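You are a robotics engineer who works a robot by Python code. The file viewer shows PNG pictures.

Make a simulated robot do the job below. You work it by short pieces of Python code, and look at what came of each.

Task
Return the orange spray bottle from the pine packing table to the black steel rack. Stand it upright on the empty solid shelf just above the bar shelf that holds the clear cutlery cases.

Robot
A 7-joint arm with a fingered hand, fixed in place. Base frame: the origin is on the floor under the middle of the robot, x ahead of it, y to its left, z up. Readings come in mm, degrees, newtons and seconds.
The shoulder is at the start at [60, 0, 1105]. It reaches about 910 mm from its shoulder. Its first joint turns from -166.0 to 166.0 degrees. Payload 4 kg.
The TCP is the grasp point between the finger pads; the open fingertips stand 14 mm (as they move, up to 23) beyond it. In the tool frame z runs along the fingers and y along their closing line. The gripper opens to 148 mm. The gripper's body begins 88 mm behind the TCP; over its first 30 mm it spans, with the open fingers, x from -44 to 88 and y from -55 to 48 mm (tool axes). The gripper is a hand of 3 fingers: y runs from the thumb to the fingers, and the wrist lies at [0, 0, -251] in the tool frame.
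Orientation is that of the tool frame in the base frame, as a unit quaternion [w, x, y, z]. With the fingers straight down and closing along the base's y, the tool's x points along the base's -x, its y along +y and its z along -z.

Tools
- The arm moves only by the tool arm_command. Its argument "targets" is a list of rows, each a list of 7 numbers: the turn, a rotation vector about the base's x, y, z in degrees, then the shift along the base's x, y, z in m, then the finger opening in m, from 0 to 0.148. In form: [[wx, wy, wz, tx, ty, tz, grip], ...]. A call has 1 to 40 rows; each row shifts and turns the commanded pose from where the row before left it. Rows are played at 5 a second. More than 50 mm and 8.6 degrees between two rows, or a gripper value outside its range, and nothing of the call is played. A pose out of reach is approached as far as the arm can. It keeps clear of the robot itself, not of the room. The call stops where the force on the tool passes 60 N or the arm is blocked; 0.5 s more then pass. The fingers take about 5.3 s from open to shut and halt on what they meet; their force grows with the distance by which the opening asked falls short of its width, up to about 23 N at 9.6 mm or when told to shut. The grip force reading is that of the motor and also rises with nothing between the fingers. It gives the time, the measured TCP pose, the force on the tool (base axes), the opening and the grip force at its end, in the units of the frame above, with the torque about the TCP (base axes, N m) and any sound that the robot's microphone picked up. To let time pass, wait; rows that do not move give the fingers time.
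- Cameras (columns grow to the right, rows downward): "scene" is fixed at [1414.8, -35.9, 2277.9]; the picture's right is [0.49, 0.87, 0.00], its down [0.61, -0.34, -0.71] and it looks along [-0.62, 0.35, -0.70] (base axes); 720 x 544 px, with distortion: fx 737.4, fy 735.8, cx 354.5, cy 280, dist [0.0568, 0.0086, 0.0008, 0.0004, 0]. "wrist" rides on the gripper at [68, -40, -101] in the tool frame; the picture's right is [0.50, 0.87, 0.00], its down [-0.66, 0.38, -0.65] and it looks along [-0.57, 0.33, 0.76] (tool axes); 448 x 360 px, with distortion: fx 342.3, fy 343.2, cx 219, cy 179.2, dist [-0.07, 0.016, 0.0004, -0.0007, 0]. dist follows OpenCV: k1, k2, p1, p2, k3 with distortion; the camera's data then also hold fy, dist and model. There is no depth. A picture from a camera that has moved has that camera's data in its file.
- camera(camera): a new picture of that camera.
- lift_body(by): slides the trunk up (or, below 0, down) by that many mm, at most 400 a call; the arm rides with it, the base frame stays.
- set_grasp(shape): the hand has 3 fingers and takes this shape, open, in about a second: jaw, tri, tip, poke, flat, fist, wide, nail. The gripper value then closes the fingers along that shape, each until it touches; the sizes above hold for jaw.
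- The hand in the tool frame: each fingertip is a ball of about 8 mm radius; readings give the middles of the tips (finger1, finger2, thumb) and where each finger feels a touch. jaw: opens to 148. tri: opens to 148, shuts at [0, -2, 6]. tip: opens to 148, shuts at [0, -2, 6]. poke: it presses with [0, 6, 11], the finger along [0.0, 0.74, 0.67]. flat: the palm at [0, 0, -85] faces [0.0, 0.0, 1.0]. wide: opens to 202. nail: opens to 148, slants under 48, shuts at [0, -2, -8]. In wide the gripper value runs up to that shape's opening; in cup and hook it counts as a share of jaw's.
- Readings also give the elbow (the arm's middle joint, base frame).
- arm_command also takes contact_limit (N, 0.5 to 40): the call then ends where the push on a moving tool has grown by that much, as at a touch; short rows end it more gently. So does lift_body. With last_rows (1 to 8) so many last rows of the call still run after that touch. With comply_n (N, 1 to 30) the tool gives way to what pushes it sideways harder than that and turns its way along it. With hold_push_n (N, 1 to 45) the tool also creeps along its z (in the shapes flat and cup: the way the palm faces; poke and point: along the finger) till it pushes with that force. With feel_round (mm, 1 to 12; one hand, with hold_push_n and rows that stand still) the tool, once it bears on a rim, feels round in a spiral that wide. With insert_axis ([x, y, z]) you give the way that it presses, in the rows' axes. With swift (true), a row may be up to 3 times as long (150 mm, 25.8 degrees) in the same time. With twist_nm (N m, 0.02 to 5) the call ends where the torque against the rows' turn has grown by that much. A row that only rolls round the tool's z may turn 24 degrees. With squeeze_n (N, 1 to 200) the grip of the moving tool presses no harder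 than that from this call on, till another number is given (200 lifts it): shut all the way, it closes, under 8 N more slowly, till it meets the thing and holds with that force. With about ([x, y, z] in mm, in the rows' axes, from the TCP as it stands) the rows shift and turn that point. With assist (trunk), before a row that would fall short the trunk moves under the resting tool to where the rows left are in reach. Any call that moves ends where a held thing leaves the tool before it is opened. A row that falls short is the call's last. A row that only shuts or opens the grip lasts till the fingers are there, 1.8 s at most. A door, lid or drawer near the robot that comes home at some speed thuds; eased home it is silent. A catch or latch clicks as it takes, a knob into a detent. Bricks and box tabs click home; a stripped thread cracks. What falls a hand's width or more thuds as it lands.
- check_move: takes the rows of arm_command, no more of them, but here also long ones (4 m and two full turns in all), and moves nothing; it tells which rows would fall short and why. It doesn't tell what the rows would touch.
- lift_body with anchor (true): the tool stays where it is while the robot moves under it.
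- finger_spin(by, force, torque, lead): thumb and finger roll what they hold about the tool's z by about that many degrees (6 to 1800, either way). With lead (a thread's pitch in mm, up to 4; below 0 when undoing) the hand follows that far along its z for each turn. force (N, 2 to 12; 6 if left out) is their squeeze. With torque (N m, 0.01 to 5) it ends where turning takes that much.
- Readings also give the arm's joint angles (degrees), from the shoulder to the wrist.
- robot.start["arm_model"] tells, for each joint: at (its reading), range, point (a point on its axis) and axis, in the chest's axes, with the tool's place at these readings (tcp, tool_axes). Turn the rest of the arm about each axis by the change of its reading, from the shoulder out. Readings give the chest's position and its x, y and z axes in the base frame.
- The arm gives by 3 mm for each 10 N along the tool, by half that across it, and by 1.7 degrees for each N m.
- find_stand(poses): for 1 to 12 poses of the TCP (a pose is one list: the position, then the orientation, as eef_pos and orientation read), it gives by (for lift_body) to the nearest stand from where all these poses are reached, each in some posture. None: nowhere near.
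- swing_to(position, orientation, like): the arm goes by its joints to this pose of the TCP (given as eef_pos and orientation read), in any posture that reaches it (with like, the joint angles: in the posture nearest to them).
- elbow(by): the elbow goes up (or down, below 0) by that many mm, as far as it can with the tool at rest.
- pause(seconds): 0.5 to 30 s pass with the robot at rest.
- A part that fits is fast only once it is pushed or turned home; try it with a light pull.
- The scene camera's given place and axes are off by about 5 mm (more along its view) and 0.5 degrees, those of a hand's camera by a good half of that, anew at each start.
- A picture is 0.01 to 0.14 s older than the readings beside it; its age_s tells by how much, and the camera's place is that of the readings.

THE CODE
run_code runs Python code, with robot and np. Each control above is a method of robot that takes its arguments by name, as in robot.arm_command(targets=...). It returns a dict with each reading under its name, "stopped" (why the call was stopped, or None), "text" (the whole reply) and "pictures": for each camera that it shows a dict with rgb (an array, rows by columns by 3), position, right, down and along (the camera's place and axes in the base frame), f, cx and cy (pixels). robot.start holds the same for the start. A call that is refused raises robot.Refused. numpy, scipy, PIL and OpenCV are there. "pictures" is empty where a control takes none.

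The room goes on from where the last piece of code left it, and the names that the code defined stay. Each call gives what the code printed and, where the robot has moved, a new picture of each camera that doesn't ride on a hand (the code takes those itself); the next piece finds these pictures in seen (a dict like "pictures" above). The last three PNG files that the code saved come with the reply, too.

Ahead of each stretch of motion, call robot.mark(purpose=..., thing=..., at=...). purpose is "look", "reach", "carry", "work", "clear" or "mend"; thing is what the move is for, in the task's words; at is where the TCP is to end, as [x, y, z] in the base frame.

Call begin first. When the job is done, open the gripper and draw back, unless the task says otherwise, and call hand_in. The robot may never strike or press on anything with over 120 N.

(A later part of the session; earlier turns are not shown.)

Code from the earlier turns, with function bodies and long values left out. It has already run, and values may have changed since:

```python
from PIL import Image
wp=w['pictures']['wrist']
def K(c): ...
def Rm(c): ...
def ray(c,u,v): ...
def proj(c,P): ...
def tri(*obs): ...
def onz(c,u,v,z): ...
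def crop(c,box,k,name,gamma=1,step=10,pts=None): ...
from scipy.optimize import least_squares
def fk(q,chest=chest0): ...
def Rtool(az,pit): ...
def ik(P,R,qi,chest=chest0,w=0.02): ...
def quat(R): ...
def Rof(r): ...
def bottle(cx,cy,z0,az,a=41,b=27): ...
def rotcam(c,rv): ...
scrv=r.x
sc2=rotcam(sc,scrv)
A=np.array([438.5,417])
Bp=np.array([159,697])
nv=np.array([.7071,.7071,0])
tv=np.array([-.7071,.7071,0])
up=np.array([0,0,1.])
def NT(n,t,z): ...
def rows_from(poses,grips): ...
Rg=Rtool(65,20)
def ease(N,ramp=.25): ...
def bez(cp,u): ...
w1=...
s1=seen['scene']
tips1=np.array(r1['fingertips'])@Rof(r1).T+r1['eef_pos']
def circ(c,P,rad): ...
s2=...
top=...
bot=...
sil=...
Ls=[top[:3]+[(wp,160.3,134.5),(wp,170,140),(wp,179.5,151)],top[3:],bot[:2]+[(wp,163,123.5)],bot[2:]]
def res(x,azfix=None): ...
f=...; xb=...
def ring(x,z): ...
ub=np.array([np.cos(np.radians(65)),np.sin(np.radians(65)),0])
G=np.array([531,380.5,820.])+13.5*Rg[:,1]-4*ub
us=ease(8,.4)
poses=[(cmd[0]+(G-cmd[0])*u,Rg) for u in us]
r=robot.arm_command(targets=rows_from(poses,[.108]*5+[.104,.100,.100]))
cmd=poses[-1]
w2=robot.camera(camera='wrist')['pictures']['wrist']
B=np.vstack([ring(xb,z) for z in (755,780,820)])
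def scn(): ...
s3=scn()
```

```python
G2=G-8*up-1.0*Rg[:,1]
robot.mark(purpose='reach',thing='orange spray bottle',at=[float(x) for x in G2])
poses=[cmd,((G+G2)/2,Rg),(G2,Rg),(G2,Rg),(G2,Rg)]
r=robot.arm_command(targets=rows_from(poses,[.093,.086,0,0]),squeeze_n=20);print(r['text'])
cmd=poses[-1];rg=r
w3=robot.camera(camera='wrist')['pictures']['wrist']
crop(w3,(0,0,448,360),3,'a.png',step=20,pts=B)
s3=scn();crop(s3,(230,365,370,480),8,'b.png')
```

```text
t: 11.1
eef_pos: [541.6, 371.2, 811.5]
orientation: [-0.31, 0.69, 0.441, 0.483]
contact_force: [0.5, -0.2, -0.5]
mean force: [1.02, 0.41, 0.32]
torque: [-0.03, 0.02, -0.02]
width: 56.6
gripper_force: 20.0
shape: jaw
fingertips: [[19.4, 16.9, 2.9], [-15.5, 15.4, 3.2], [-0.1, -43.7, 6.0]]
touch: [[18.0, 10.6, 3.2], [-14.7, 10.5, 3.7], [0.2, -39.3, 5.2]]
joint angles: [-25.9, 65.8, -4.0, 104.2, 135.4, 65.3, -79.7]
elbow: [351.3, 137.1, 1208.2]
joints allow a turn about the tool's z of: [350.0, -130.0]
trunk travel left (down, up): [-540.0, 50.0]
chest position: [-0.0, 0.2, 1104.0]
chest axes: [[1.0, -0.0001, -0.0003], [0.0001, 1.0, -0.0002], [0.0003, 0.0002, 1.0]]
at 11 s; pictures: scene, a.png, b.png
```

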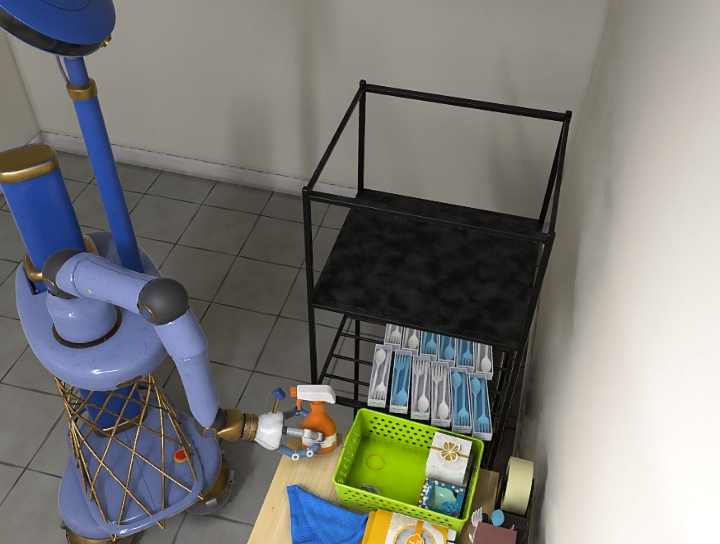

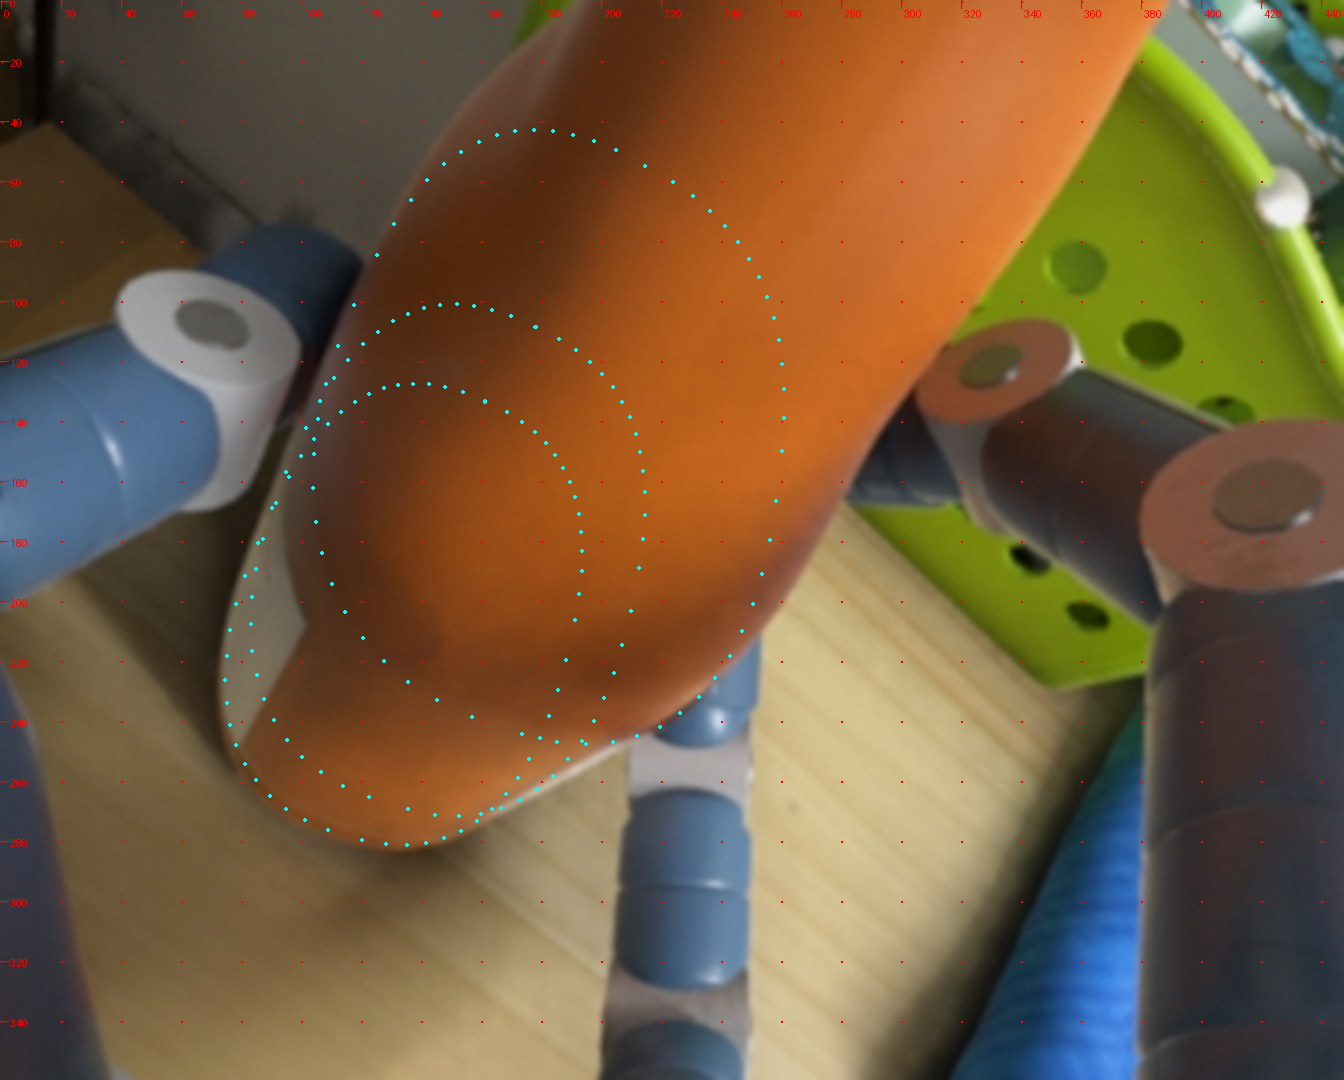

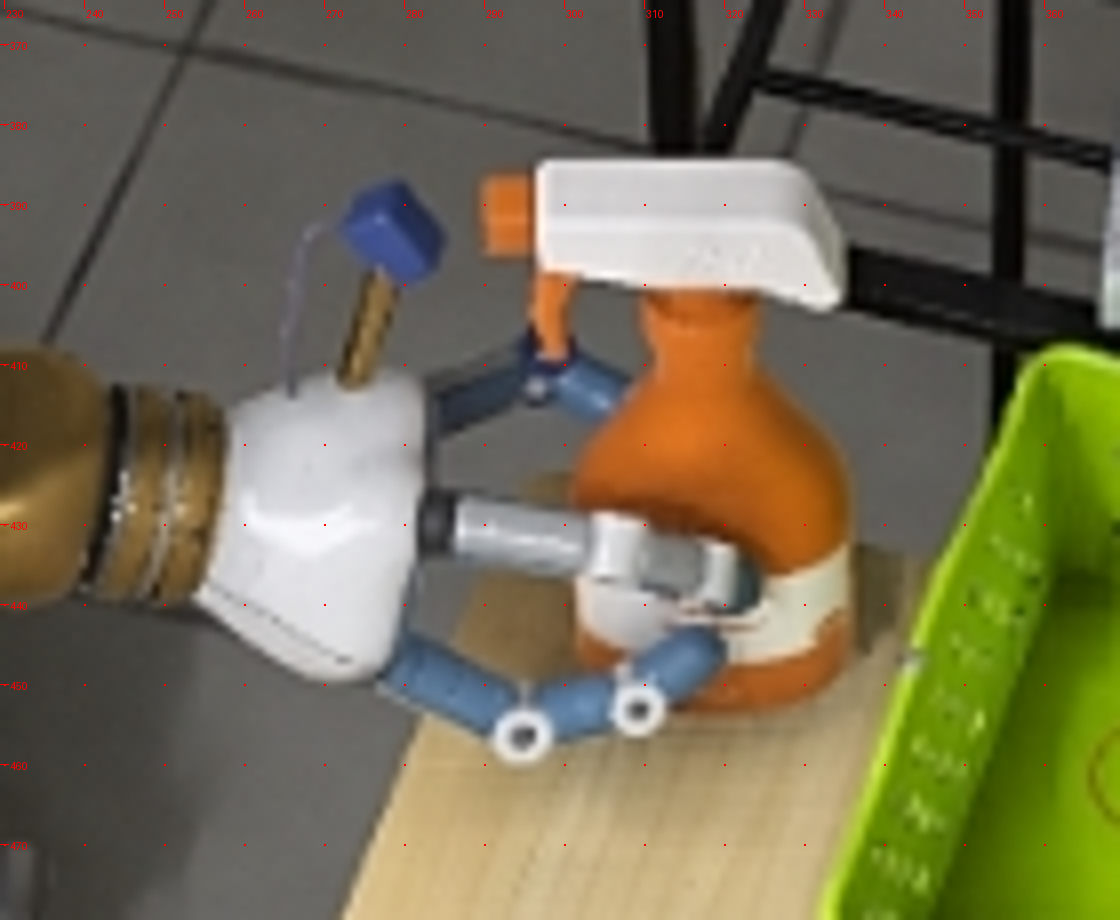

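```python
PL=NT(712,150,1207)
robot.mark(purpose='carry',thing='orange spray bottle',at=[float(x) for x in PL])
L=G2+70*up-12*nv
poses=[(bez([G2,G2+40*up,L],u),Rg) for u in ease(6,.5)]
r=robot.arm_command(targets=rows_from(poses,[0]*6));print(r['text'])
cmd=poses[-1];rl=r
w4=robot.camera(camera='wrist')['pictures']['wrist']
Image.fromarray(np.hstack([w3['rgb'],w4['rgb']])).resize((1792,720),Image.BICUBIC).save('a.png')
s4=scn();crop(s4,(230,345,370,460),8,'b.png')
```

```text
t: 12.7
eef_pos: [534.9, 361.3, 881.7]
orientation: [-0.309, 0.689, 0.442, 0.483]
contact_force: [-0.3, 0.3, -5.1]
torque: [-0.05, -0.09, -0.02]
width: 59.0
gripper_force: 19.7
shape: jaw
fingertips: [[18.6, 12.4, 3.5], [-16.8, 13.0, 3.8], [-0.2, -46.9, 6.3]]
touch: [[17.7, 7.8, 3.2], [-17.1, 8.1, 6.1], [-0.6, -43.1, 6.4]]
joint angles: [-26.4, 54.0, -5.6, 113.0, 133.1, 63.8, -76.5]
elbow: [322.6, 126.5, 1272.2]
joints allow a turn about the tool's z of: [330.0, -140.0]
trunk travel left (down, up): [-540.0, 50.0]
chest position: [-0.0, 0.3, 1104.5]
chest axes: [[1.0, 0.0, -0.0003], [0.0, 1.0, -0.0003], [0.0003, 0.0003, 1.0]]
at 13 s; pictures: scene, a.png, b.png
```

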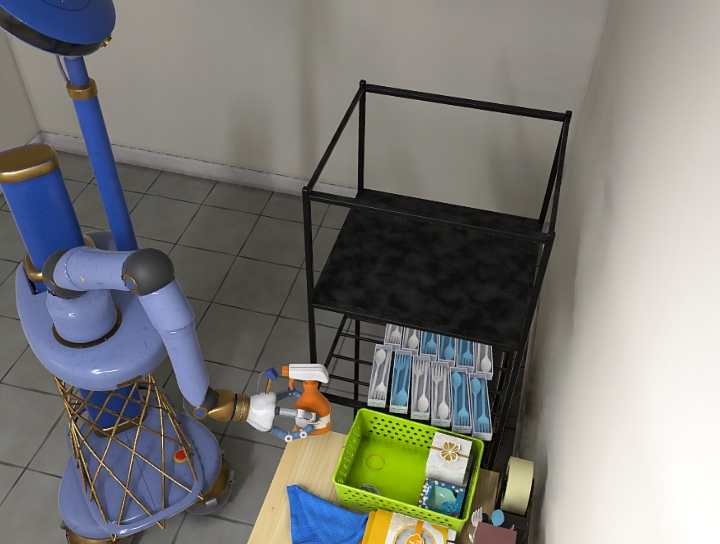

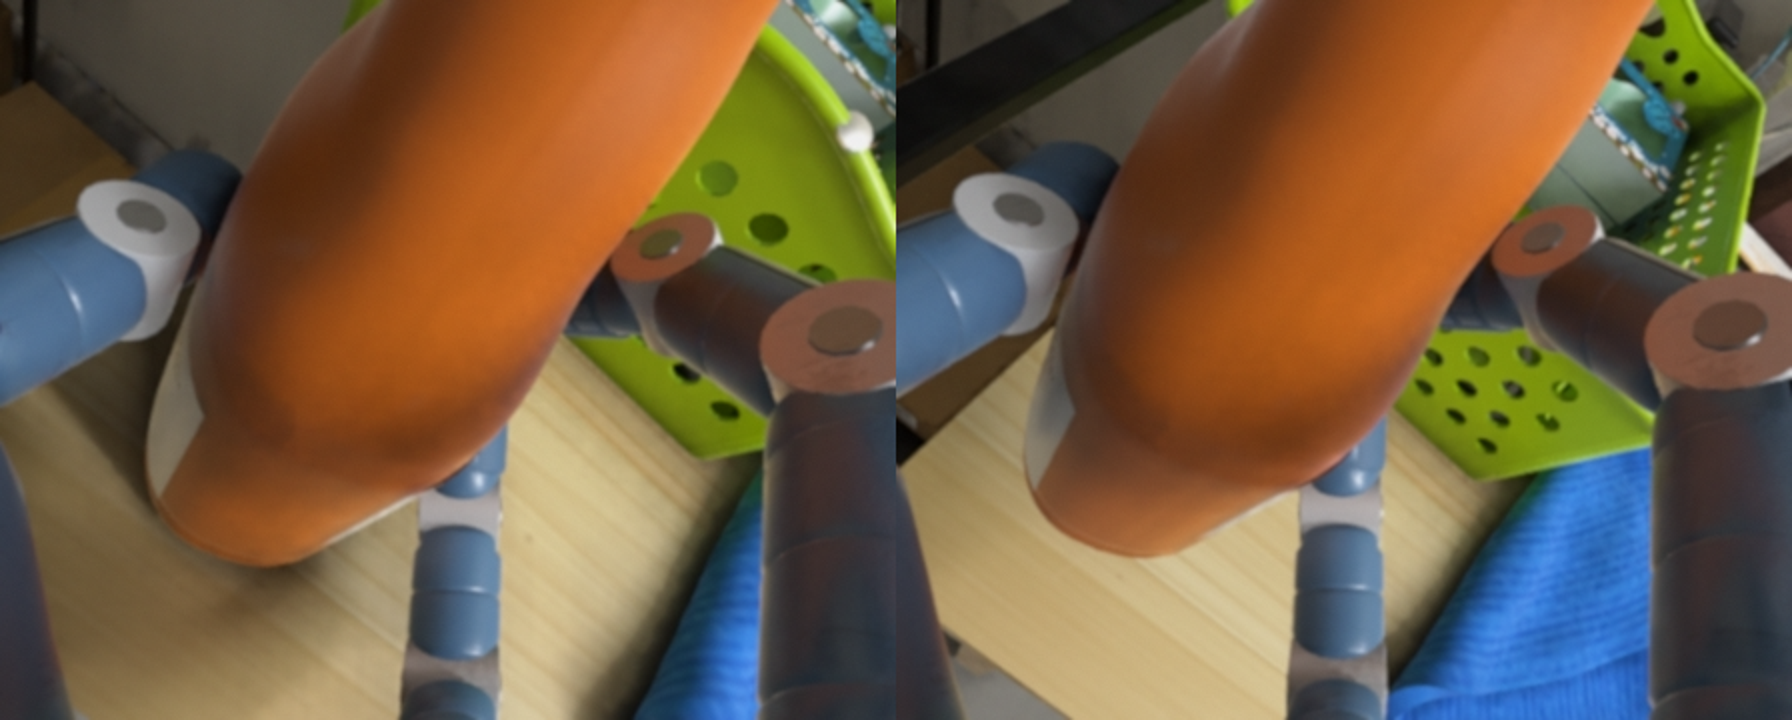

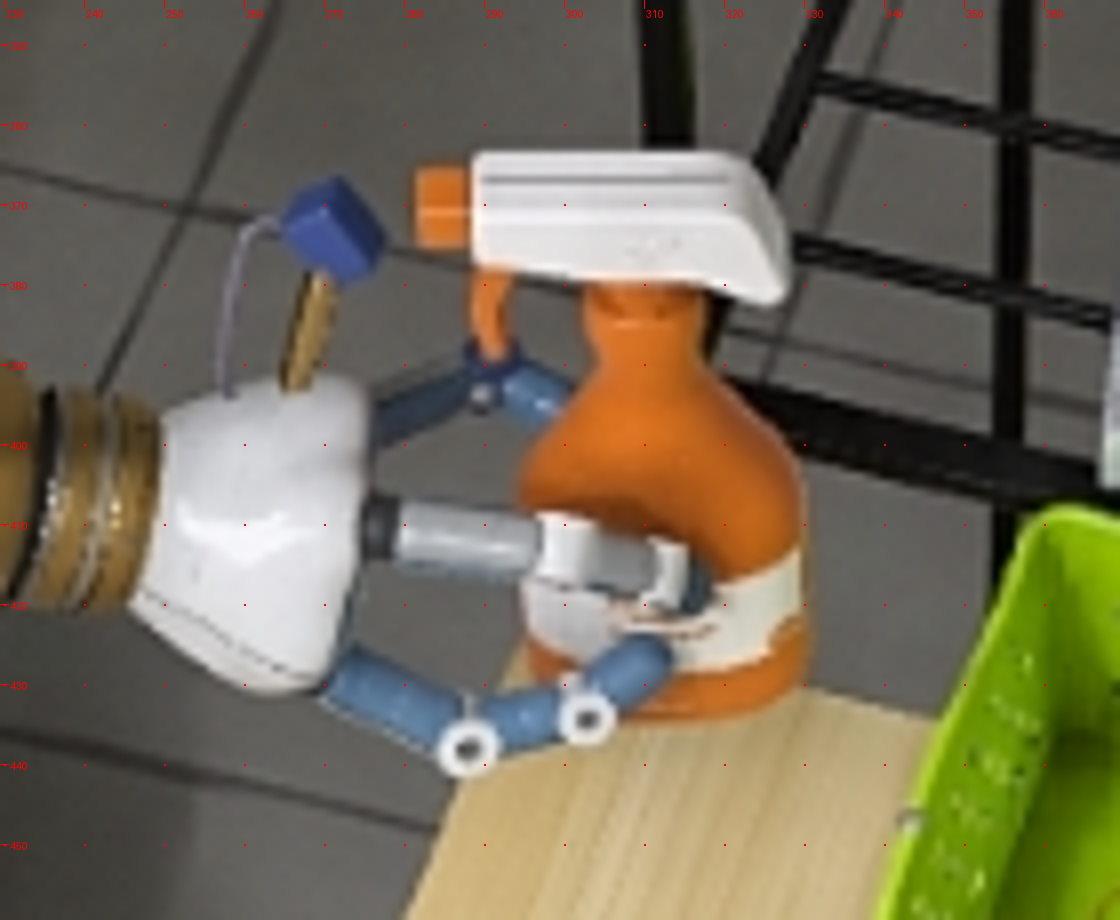

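```python
E=NT(527,85,1235)
cp=[L,NT(570,-135,1030),NT(455,-90,1235),E]
poses=[(bez(cp,u),Rg) for u in ease(20)]
# points of bottle and hand, relative to the TCP
bp=np.vstack([ring(xb,z) for z in (750,820,975)])-G2-4*Rg[:,1]
hp=np.array([[0,-72,-35],[0,-58,10],[88,-55,-100]])@Rg.T
allp=np.vstack([bp,hp])
def clear(P):
    n=P@nv;t=P@tv;return np.hypot(np.maximum(595-n,0),np.maximum(-24-t,0)).min()
cl=[round(clear(allp+p)) for p,R in poses];print(cl)
rows=rows_from(poses,[0]*20);print(np.linalg.norm(np.array(rows)[:,3:6],axis=1).max())
c=robot.check_move(targets=rows+rows_from([(E,Rg),(PL+28*up,Rg),(PL-10*up,Rg)],[0,0]));print(c['text'])
if min(cl)>=22 and 'every row is in reach' in c['text']:
    r=robot.arm_command(targets=rows);print(r['text'])
    cmd=poses[-1];re_=r
    w5=robot.camera(camera='wrist')['pictures']['wrist']
    crop(w5,(0,0,448,360),3,'a.png',step=20,gamma=.7,pts=[[*(A+(Bp-A)*u),1148] for u in np.linspace(0,.5,21)])
    s5=scn();crop(s5,(200,160,380,320),7,'b.png',gamma=.7)
```

```text
[38, 38, 39, 40, 41, 42, 46, 44, 42, 41, 41, 43, 45, 49, 52, 52, 49, 43, 36, 31, 29]
0.0324537397694465
every row is in reach
fingertips at the last pose, as now bent (base frame): [[414.0, 612.0, 1213.0], [409.0, 601.0, 1180.0], [358.0, 634.0, 1195.0]]
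t: 17.2
eef_pos: [312.8, 433.5, 1234.5]
orientation: [-0.308, 0.69, 0.441, 0.484]
contact_force: [-0.1, 1.5, -5.9]
torque: [-0.07, -0.07, 0.03]
width: 59.2
gripper_force: 19.9
shape: jaw
fingertips: [[18.6, 12.5, 3.0], [-15.3, 13.3, 2.9], [-0.2, -46.9, 6.3]]
touch: [[18.8, 7.3, 3.5], [-15.9, 8.2, 5.8], [0.5, -42.9, 6.0]]
joint angles: [-35.4, -12.7, 17.1, 130.4, 121.7, 16.0, -33.8]
elbow: [22.0, -13.9, 1442.0]
joints allow a turn about the tool's z of: [250.0, -150.0]
trunk travel left (down, up): [-540.0, 50.0]
chest position: [-0.1, 0.5, 1104.5]
chest axes: [[1.0, 0.0, -0.0002], [0.0, 1.0, -0.0005], [0.0002, 0.0005, 1.0]]
at 17 s; pictures: scene, a.png, b.png
```

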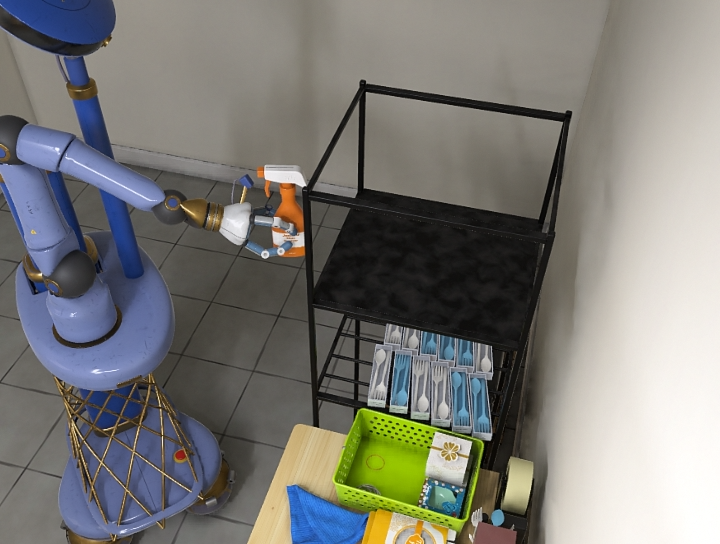

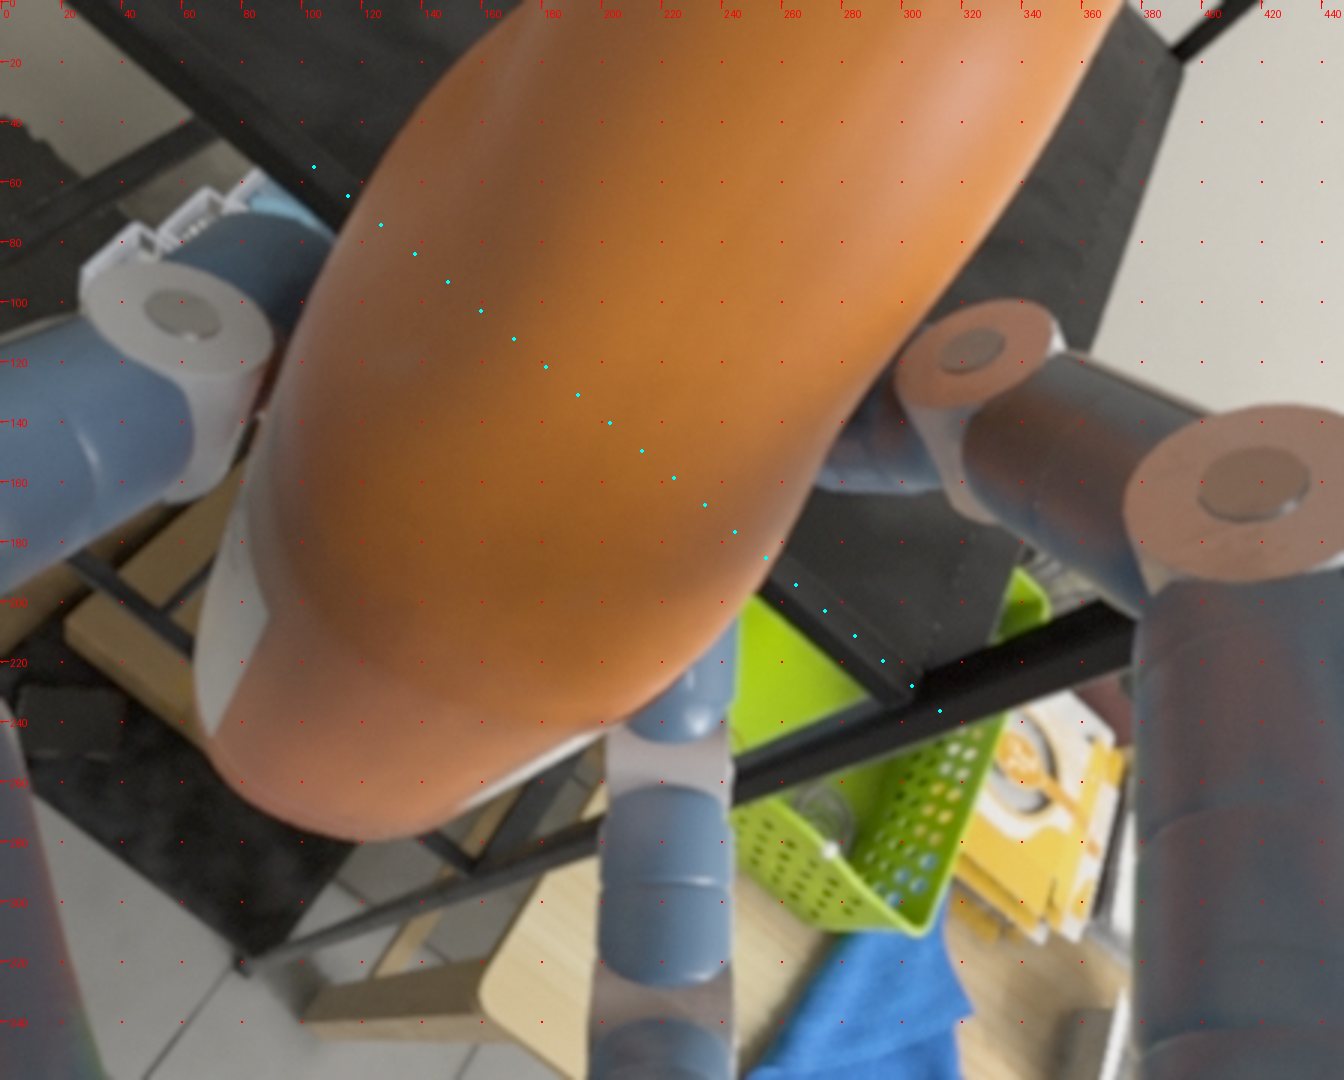

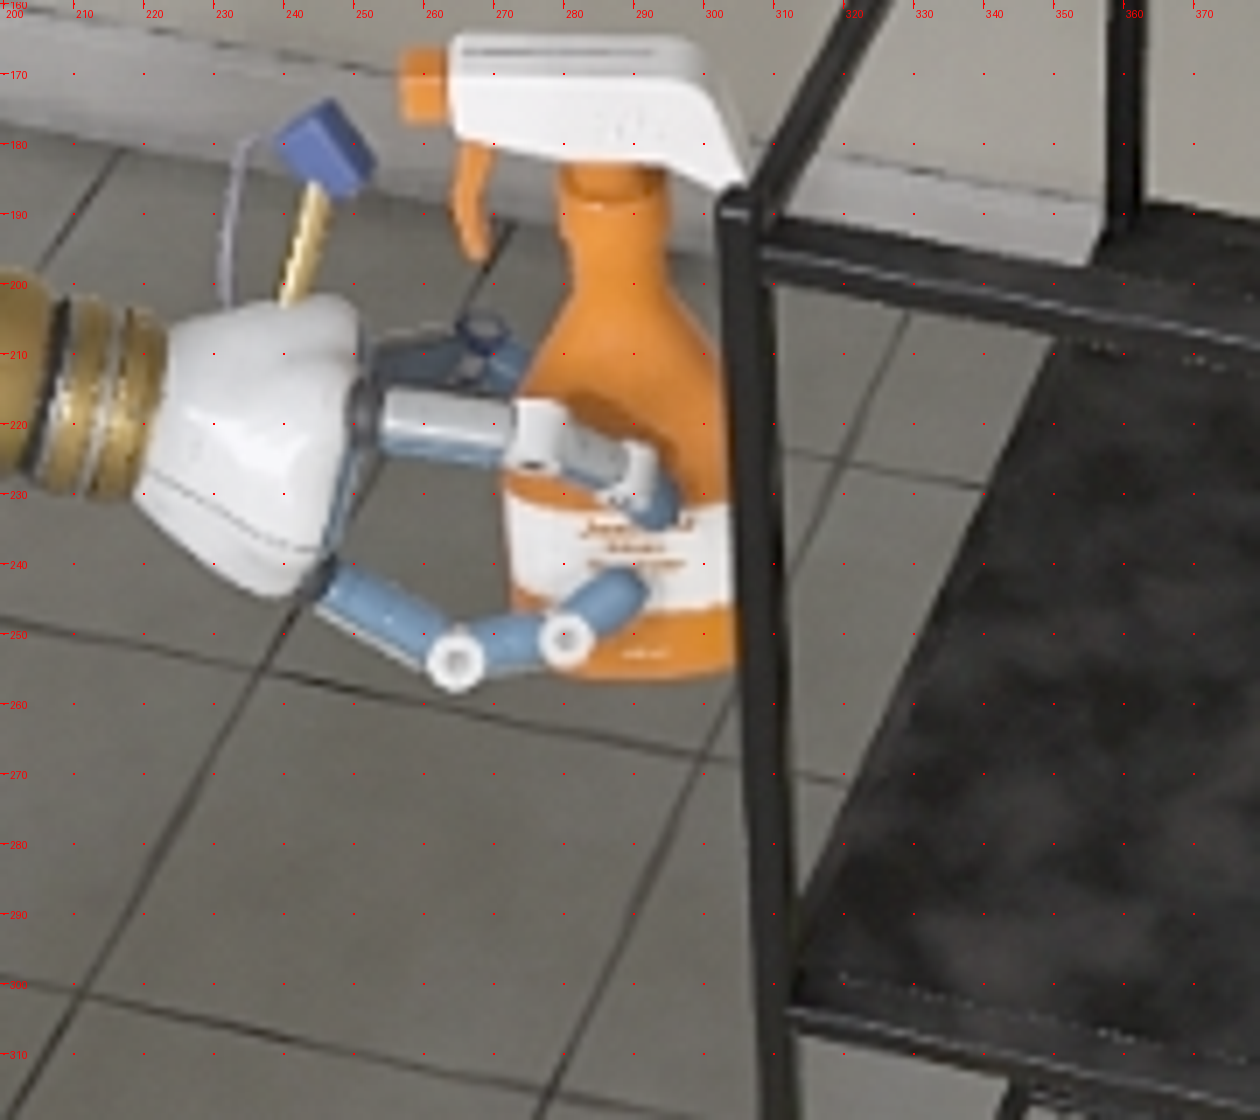

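```python
def onplane(c,u,v,p,n):
    o,d=ray(c,u,v);return o+d*((p-o)@n)/(d@n)
T=np.array(re_['eef_pos']);yy=Rg[:,1];pc=T-17.5*yy
for c in (s5,sc2):
    for n,(u,v),off in [('top front',(265,166.8),0),('top rear',(293,166.8),0),('neck',(287.8,197),0),('collar',(286.9,185),0),('bottom',(291,256.3),26),('label top',(290,232.3),27),('body L',(271,226),0),('body L2',(272.5,246),0)]:
        P=onplane(c,u,v,pc+off*yy,yy);print(n,P,round((P-T)@ub,1))
print('shelf',tri((w5,393,21),(s5,520,345)),tri((w5,306,223),(s5,313.5,299.5)))
print('before',[(onplane(s2,u,v,np.array([531,380.5,0]),yy)-G2)@np.array([ub,up]).T for u,v in [(298,390),(328,388.8),(317.7,412),(317.5,404)]])
Image.fromarray(np.hstack([w4['rgb'],w5['rgb']])).resize((1792,720),Image.BICUBIC).save('a.png')
```

```text
top front [ 281.6  408.1 1397.9] -36.2
top rear [ 305.1  458.4 1395.2] 19.3
neck [ 298.9  445.  1319.2] 4.6
collar [ 298.9  445.  1350.4] 4.5
bottom [ 321.7  432.6 1175. ] 2.9
label top [ 323.3  433.6 1245.5] 4.6
body L [ 281.8  408.5 1242.4] -35.7
body L2 [ 281.4  407.6 1184.5] -36.7
top front [ 280.6  405.8 1399.1] -38.7
top rear [ 304.1  456.2 1396.3] 16.9
neck [ 297.8  442.7 1320.4] 2.0
collar [ 297.8  442.7 1351.6] 2.0
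bottom [ 320.6  430.1 1176.3] 0.2
label top [ 322.2  431.3 1246.8] 1.9
body L [ 280.7  406.1 1243.7] -38.4
body L2 [ 280.3  405.2 1185.9] -39.4
shelf (array([ 750.6,  729.2, 1148.2]), [0.7, 0.7]) (array([ 437.2,  427.7, 1146.2]), [0.4, 0.4])
before [array([-36.6, 161.2]), array([ 28.7, 158.9]), array([ 3.9, 74.8]), array([  4.3, 105.3])]
at 17 s; pictures: a.png
```

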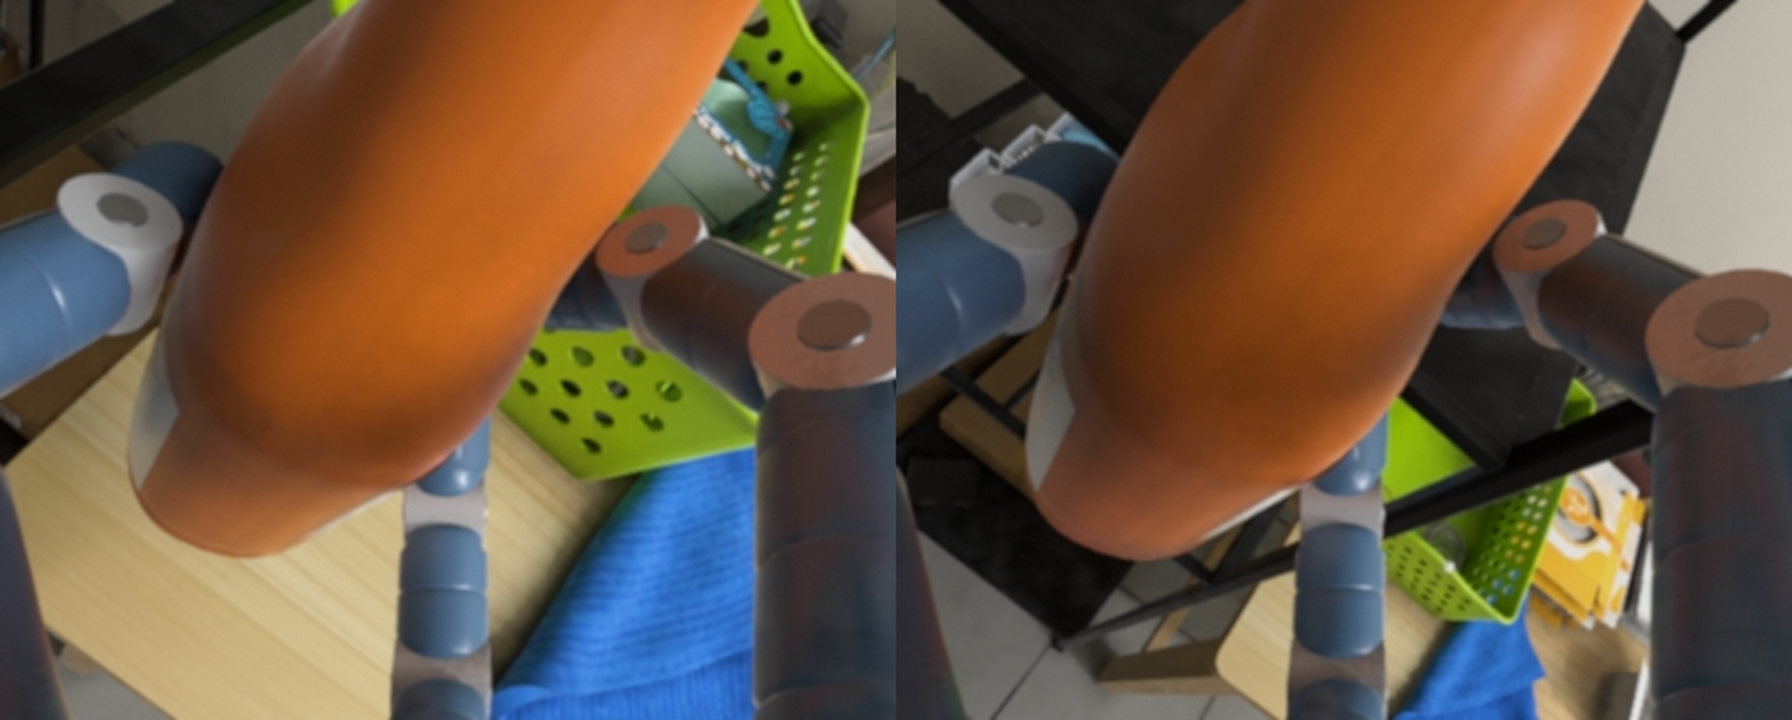

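```python
PL=NT(718,150,1209)
robot.mark(purpose='carry',thing='orange spray bottle',at=[float(x) for x in PL])
H=PL+12*up
cp=[E,NT(620,117,1235),NT(715,149,1238),H]
poses=[(bez(cp,u),Rg) for u in ease(13,.35)]
rows=rows_from(poses,[0]*13)
c=robot.check_move(targets=rows+[[0,0,0,0,0,-.022,0]]);print(c['text'])
if 'every row is in reach' in c['text']:
    r=robot.arm_command(targets=rows);print(r['text']);cmd=poses[-1]
    if r['stopped'] is None and np.linalg.norm(np.array(r['eef_pos'])-H)<5 and r['contact_force'][2]<-3:
        r=robot.arm_command(targets=[[0,0,0,0,0,-.003,0]]*2+[[0,0,0,0,0,-.0015,0]]*10,contact_limit=4.5);print(r['text'])
    w6=robot.camera(camera='wrist')['pictures']['wrist']
    Image.fromarray(np.hstack([w5['rgb'],w6['rgb']])).resize((1792,720),Image.BICUBIC).save('a.png')
    s6=scn();crop(s6,(270,140,450,300),7,'b.png',gamma=.7)
```

```text
every row is in reach
fingertips at the last pose, as now bent (base frame): [[418.0, 617.0, 1216.0], [413.0, 606.0, 1183.0], [362.0, 639.0, 1197.0]]
t: 20.5
eef_pos: [403.6, 613.1, 1220.8]
orientation: [-0.309, 0.689, 0.442, 0.484]
contact_force: [0.6, -0.4, -5.5]
torque: [-0.04, -0.05, 0.01]
width: 59.2
gripper_force: 20.0
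shape: jaw
fingertips: [[18.6, 12.5, 3.0], [-15.3, 13.3, 2.9], [-0.2, -46.9, 6.3]]
touch: [[18.9, 7.3, 3.0], [-15.7, 8.1, 5.6], [0.3, -43.1, 5.9]]
joint angles: [-47.6, 22.1, 14.3, 92.3, 147.5, 4.3, -64.2]
elbow: [159.5, 125.7, 1402.8]
joints allow a turn about the tool's z of: [250.0, -160.0]
trunk travel left (down, up): [-540.0, 50.0]
chest position: [-0.0, 0.6, 1104.5]
chest axes: [[1.0, 0.0, -0.0003], [0.0, 1.0, -0.0005], [0.0003, 0.0005, 1.0]]
t: 22.5
eef_pos: [402.9, 614.3, 1211.6]
orientation: [-0.31, 0.69, 0.44, 0.483]
contact_force: [0.6, 0.3, -2.7]
torque: [-0.04, 0.04, -0.02]
width: 59.2
gripper_force: 19.8
shape: jaw
fingertips: [[19.9, 11.9, 3.4], [-15.3, 13.3, 2.9], [-0.2, -46.9, 6.3]]
touch: [[19.7, 7.4, 3.0], [-15.8, 7.9, 6.0], [-0.5, -43.2, 5.9]]
joint angles: [-52.1, 22.1, 8.3, 93.5, 141.7, 6.6, -56.5]
elbow: [151.0, 127.8, 1403.3]
joints allow a turn about the tool's z of: [250.0, -230.0]
trunk travel left (down, up): [-539.0, 51.0]
chest position: [-0.2, 0.5, 1104.0]
chest axes: [[1.0, 0.0001, -0.0001], [-0.0001, 1.0, -0.0005], [0.0001, 0.0005, 1.0]]
stopped in row 7: the force on the tool changed by as much as was asked; the commanded pose now lies on the row's line, as far along as the tool got
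at 22 s; pictures: scene, a.png, b.png
```

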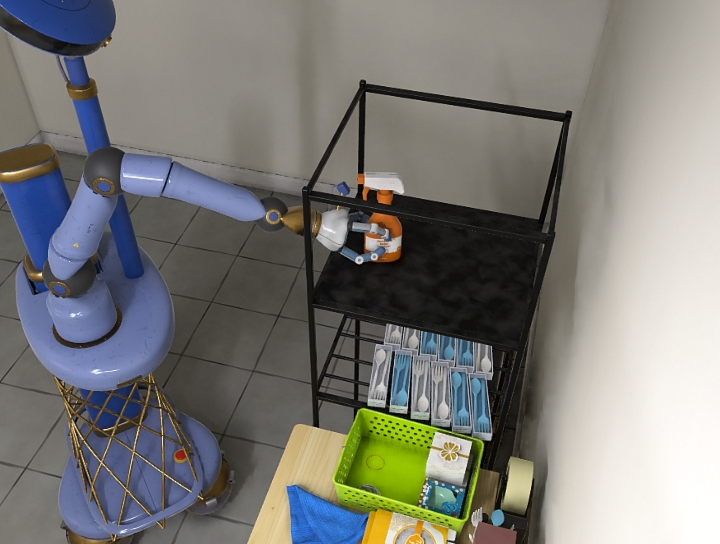

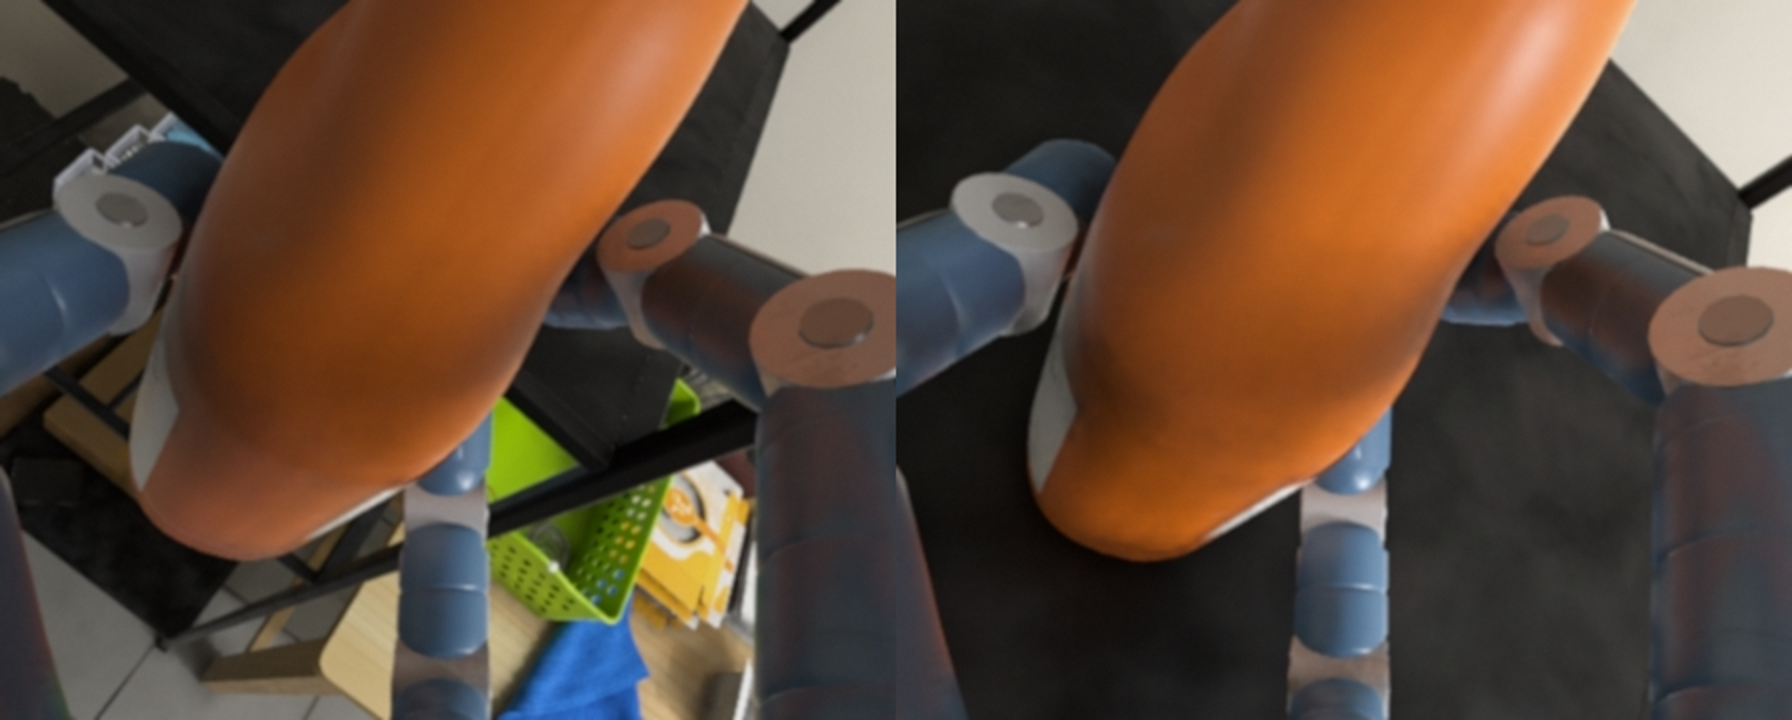

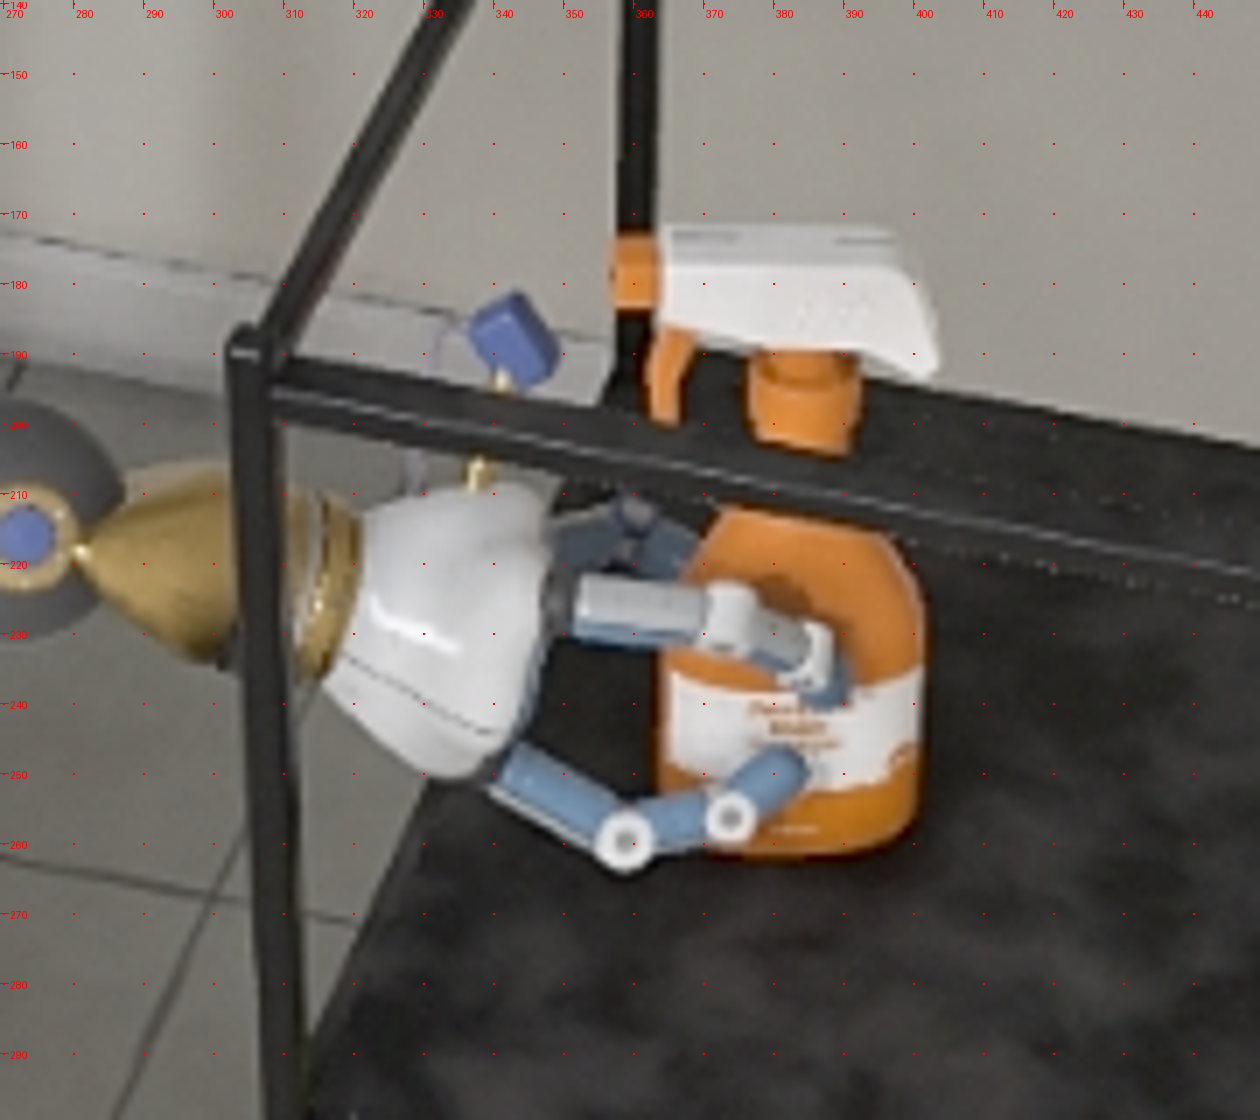

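```python
T=np.array(r['eef_pos'])
OUT=T-175*ub+55*up-3*yy
robot.mark(purpose='clear',thing='orange spray bottle',at=[float(x) for x in OUT])
r=robot.arm_command(targets=[[0,0,0,0,0,-.001,0],[0,0,0,0,0,0,.092]]);print(r['text'])
w7=robot.camera(camera='wrist')['pictures']['wrist']
Image.fromarray(np.hstack([w6['rgb'],w7['rgb']])).resize((1792,720),Image.BICUBIC).save('a.png')
s7=scn();crop(s7,(270,140,450,300),7,'b.png',gamma=.7)
```

```text
t: 24.4
eef_pos: [402.6, 614.1, 1211.1]
orientation: [-0.311, 0.689, 0.441, 0.484]
contact_force: [-0.1, 0.7, -0.6]
torque: [-0.05, 0.02, -0.04]
width: 95.0
gripper_force: 0.1
shape: jaw
fingertips: [[46.5, 26.5, 6.0], [-46.9, 27.6, 6.1], [0.1, -56.3, 5.5]]
joint angles: [-52.4, 22.1, 7.9, 93.6, 141.9, 6.8, -56.7]
elbow: [152.7, 128.6, 1401.1]
joints allow a turn about the tool's z of: [250.0, -230.0]
trunk travel left (down, up): [-539.0, 51.0]
chest position: [-0.3, 0.2, 1104.1]
chest axes: [[1.0, 0.0, 0.0], [0.0, 1.0, -0.0002], [0.0, 0.0002, 1.0]]
at 24 s; pictures: scene, a.png, b.png
```

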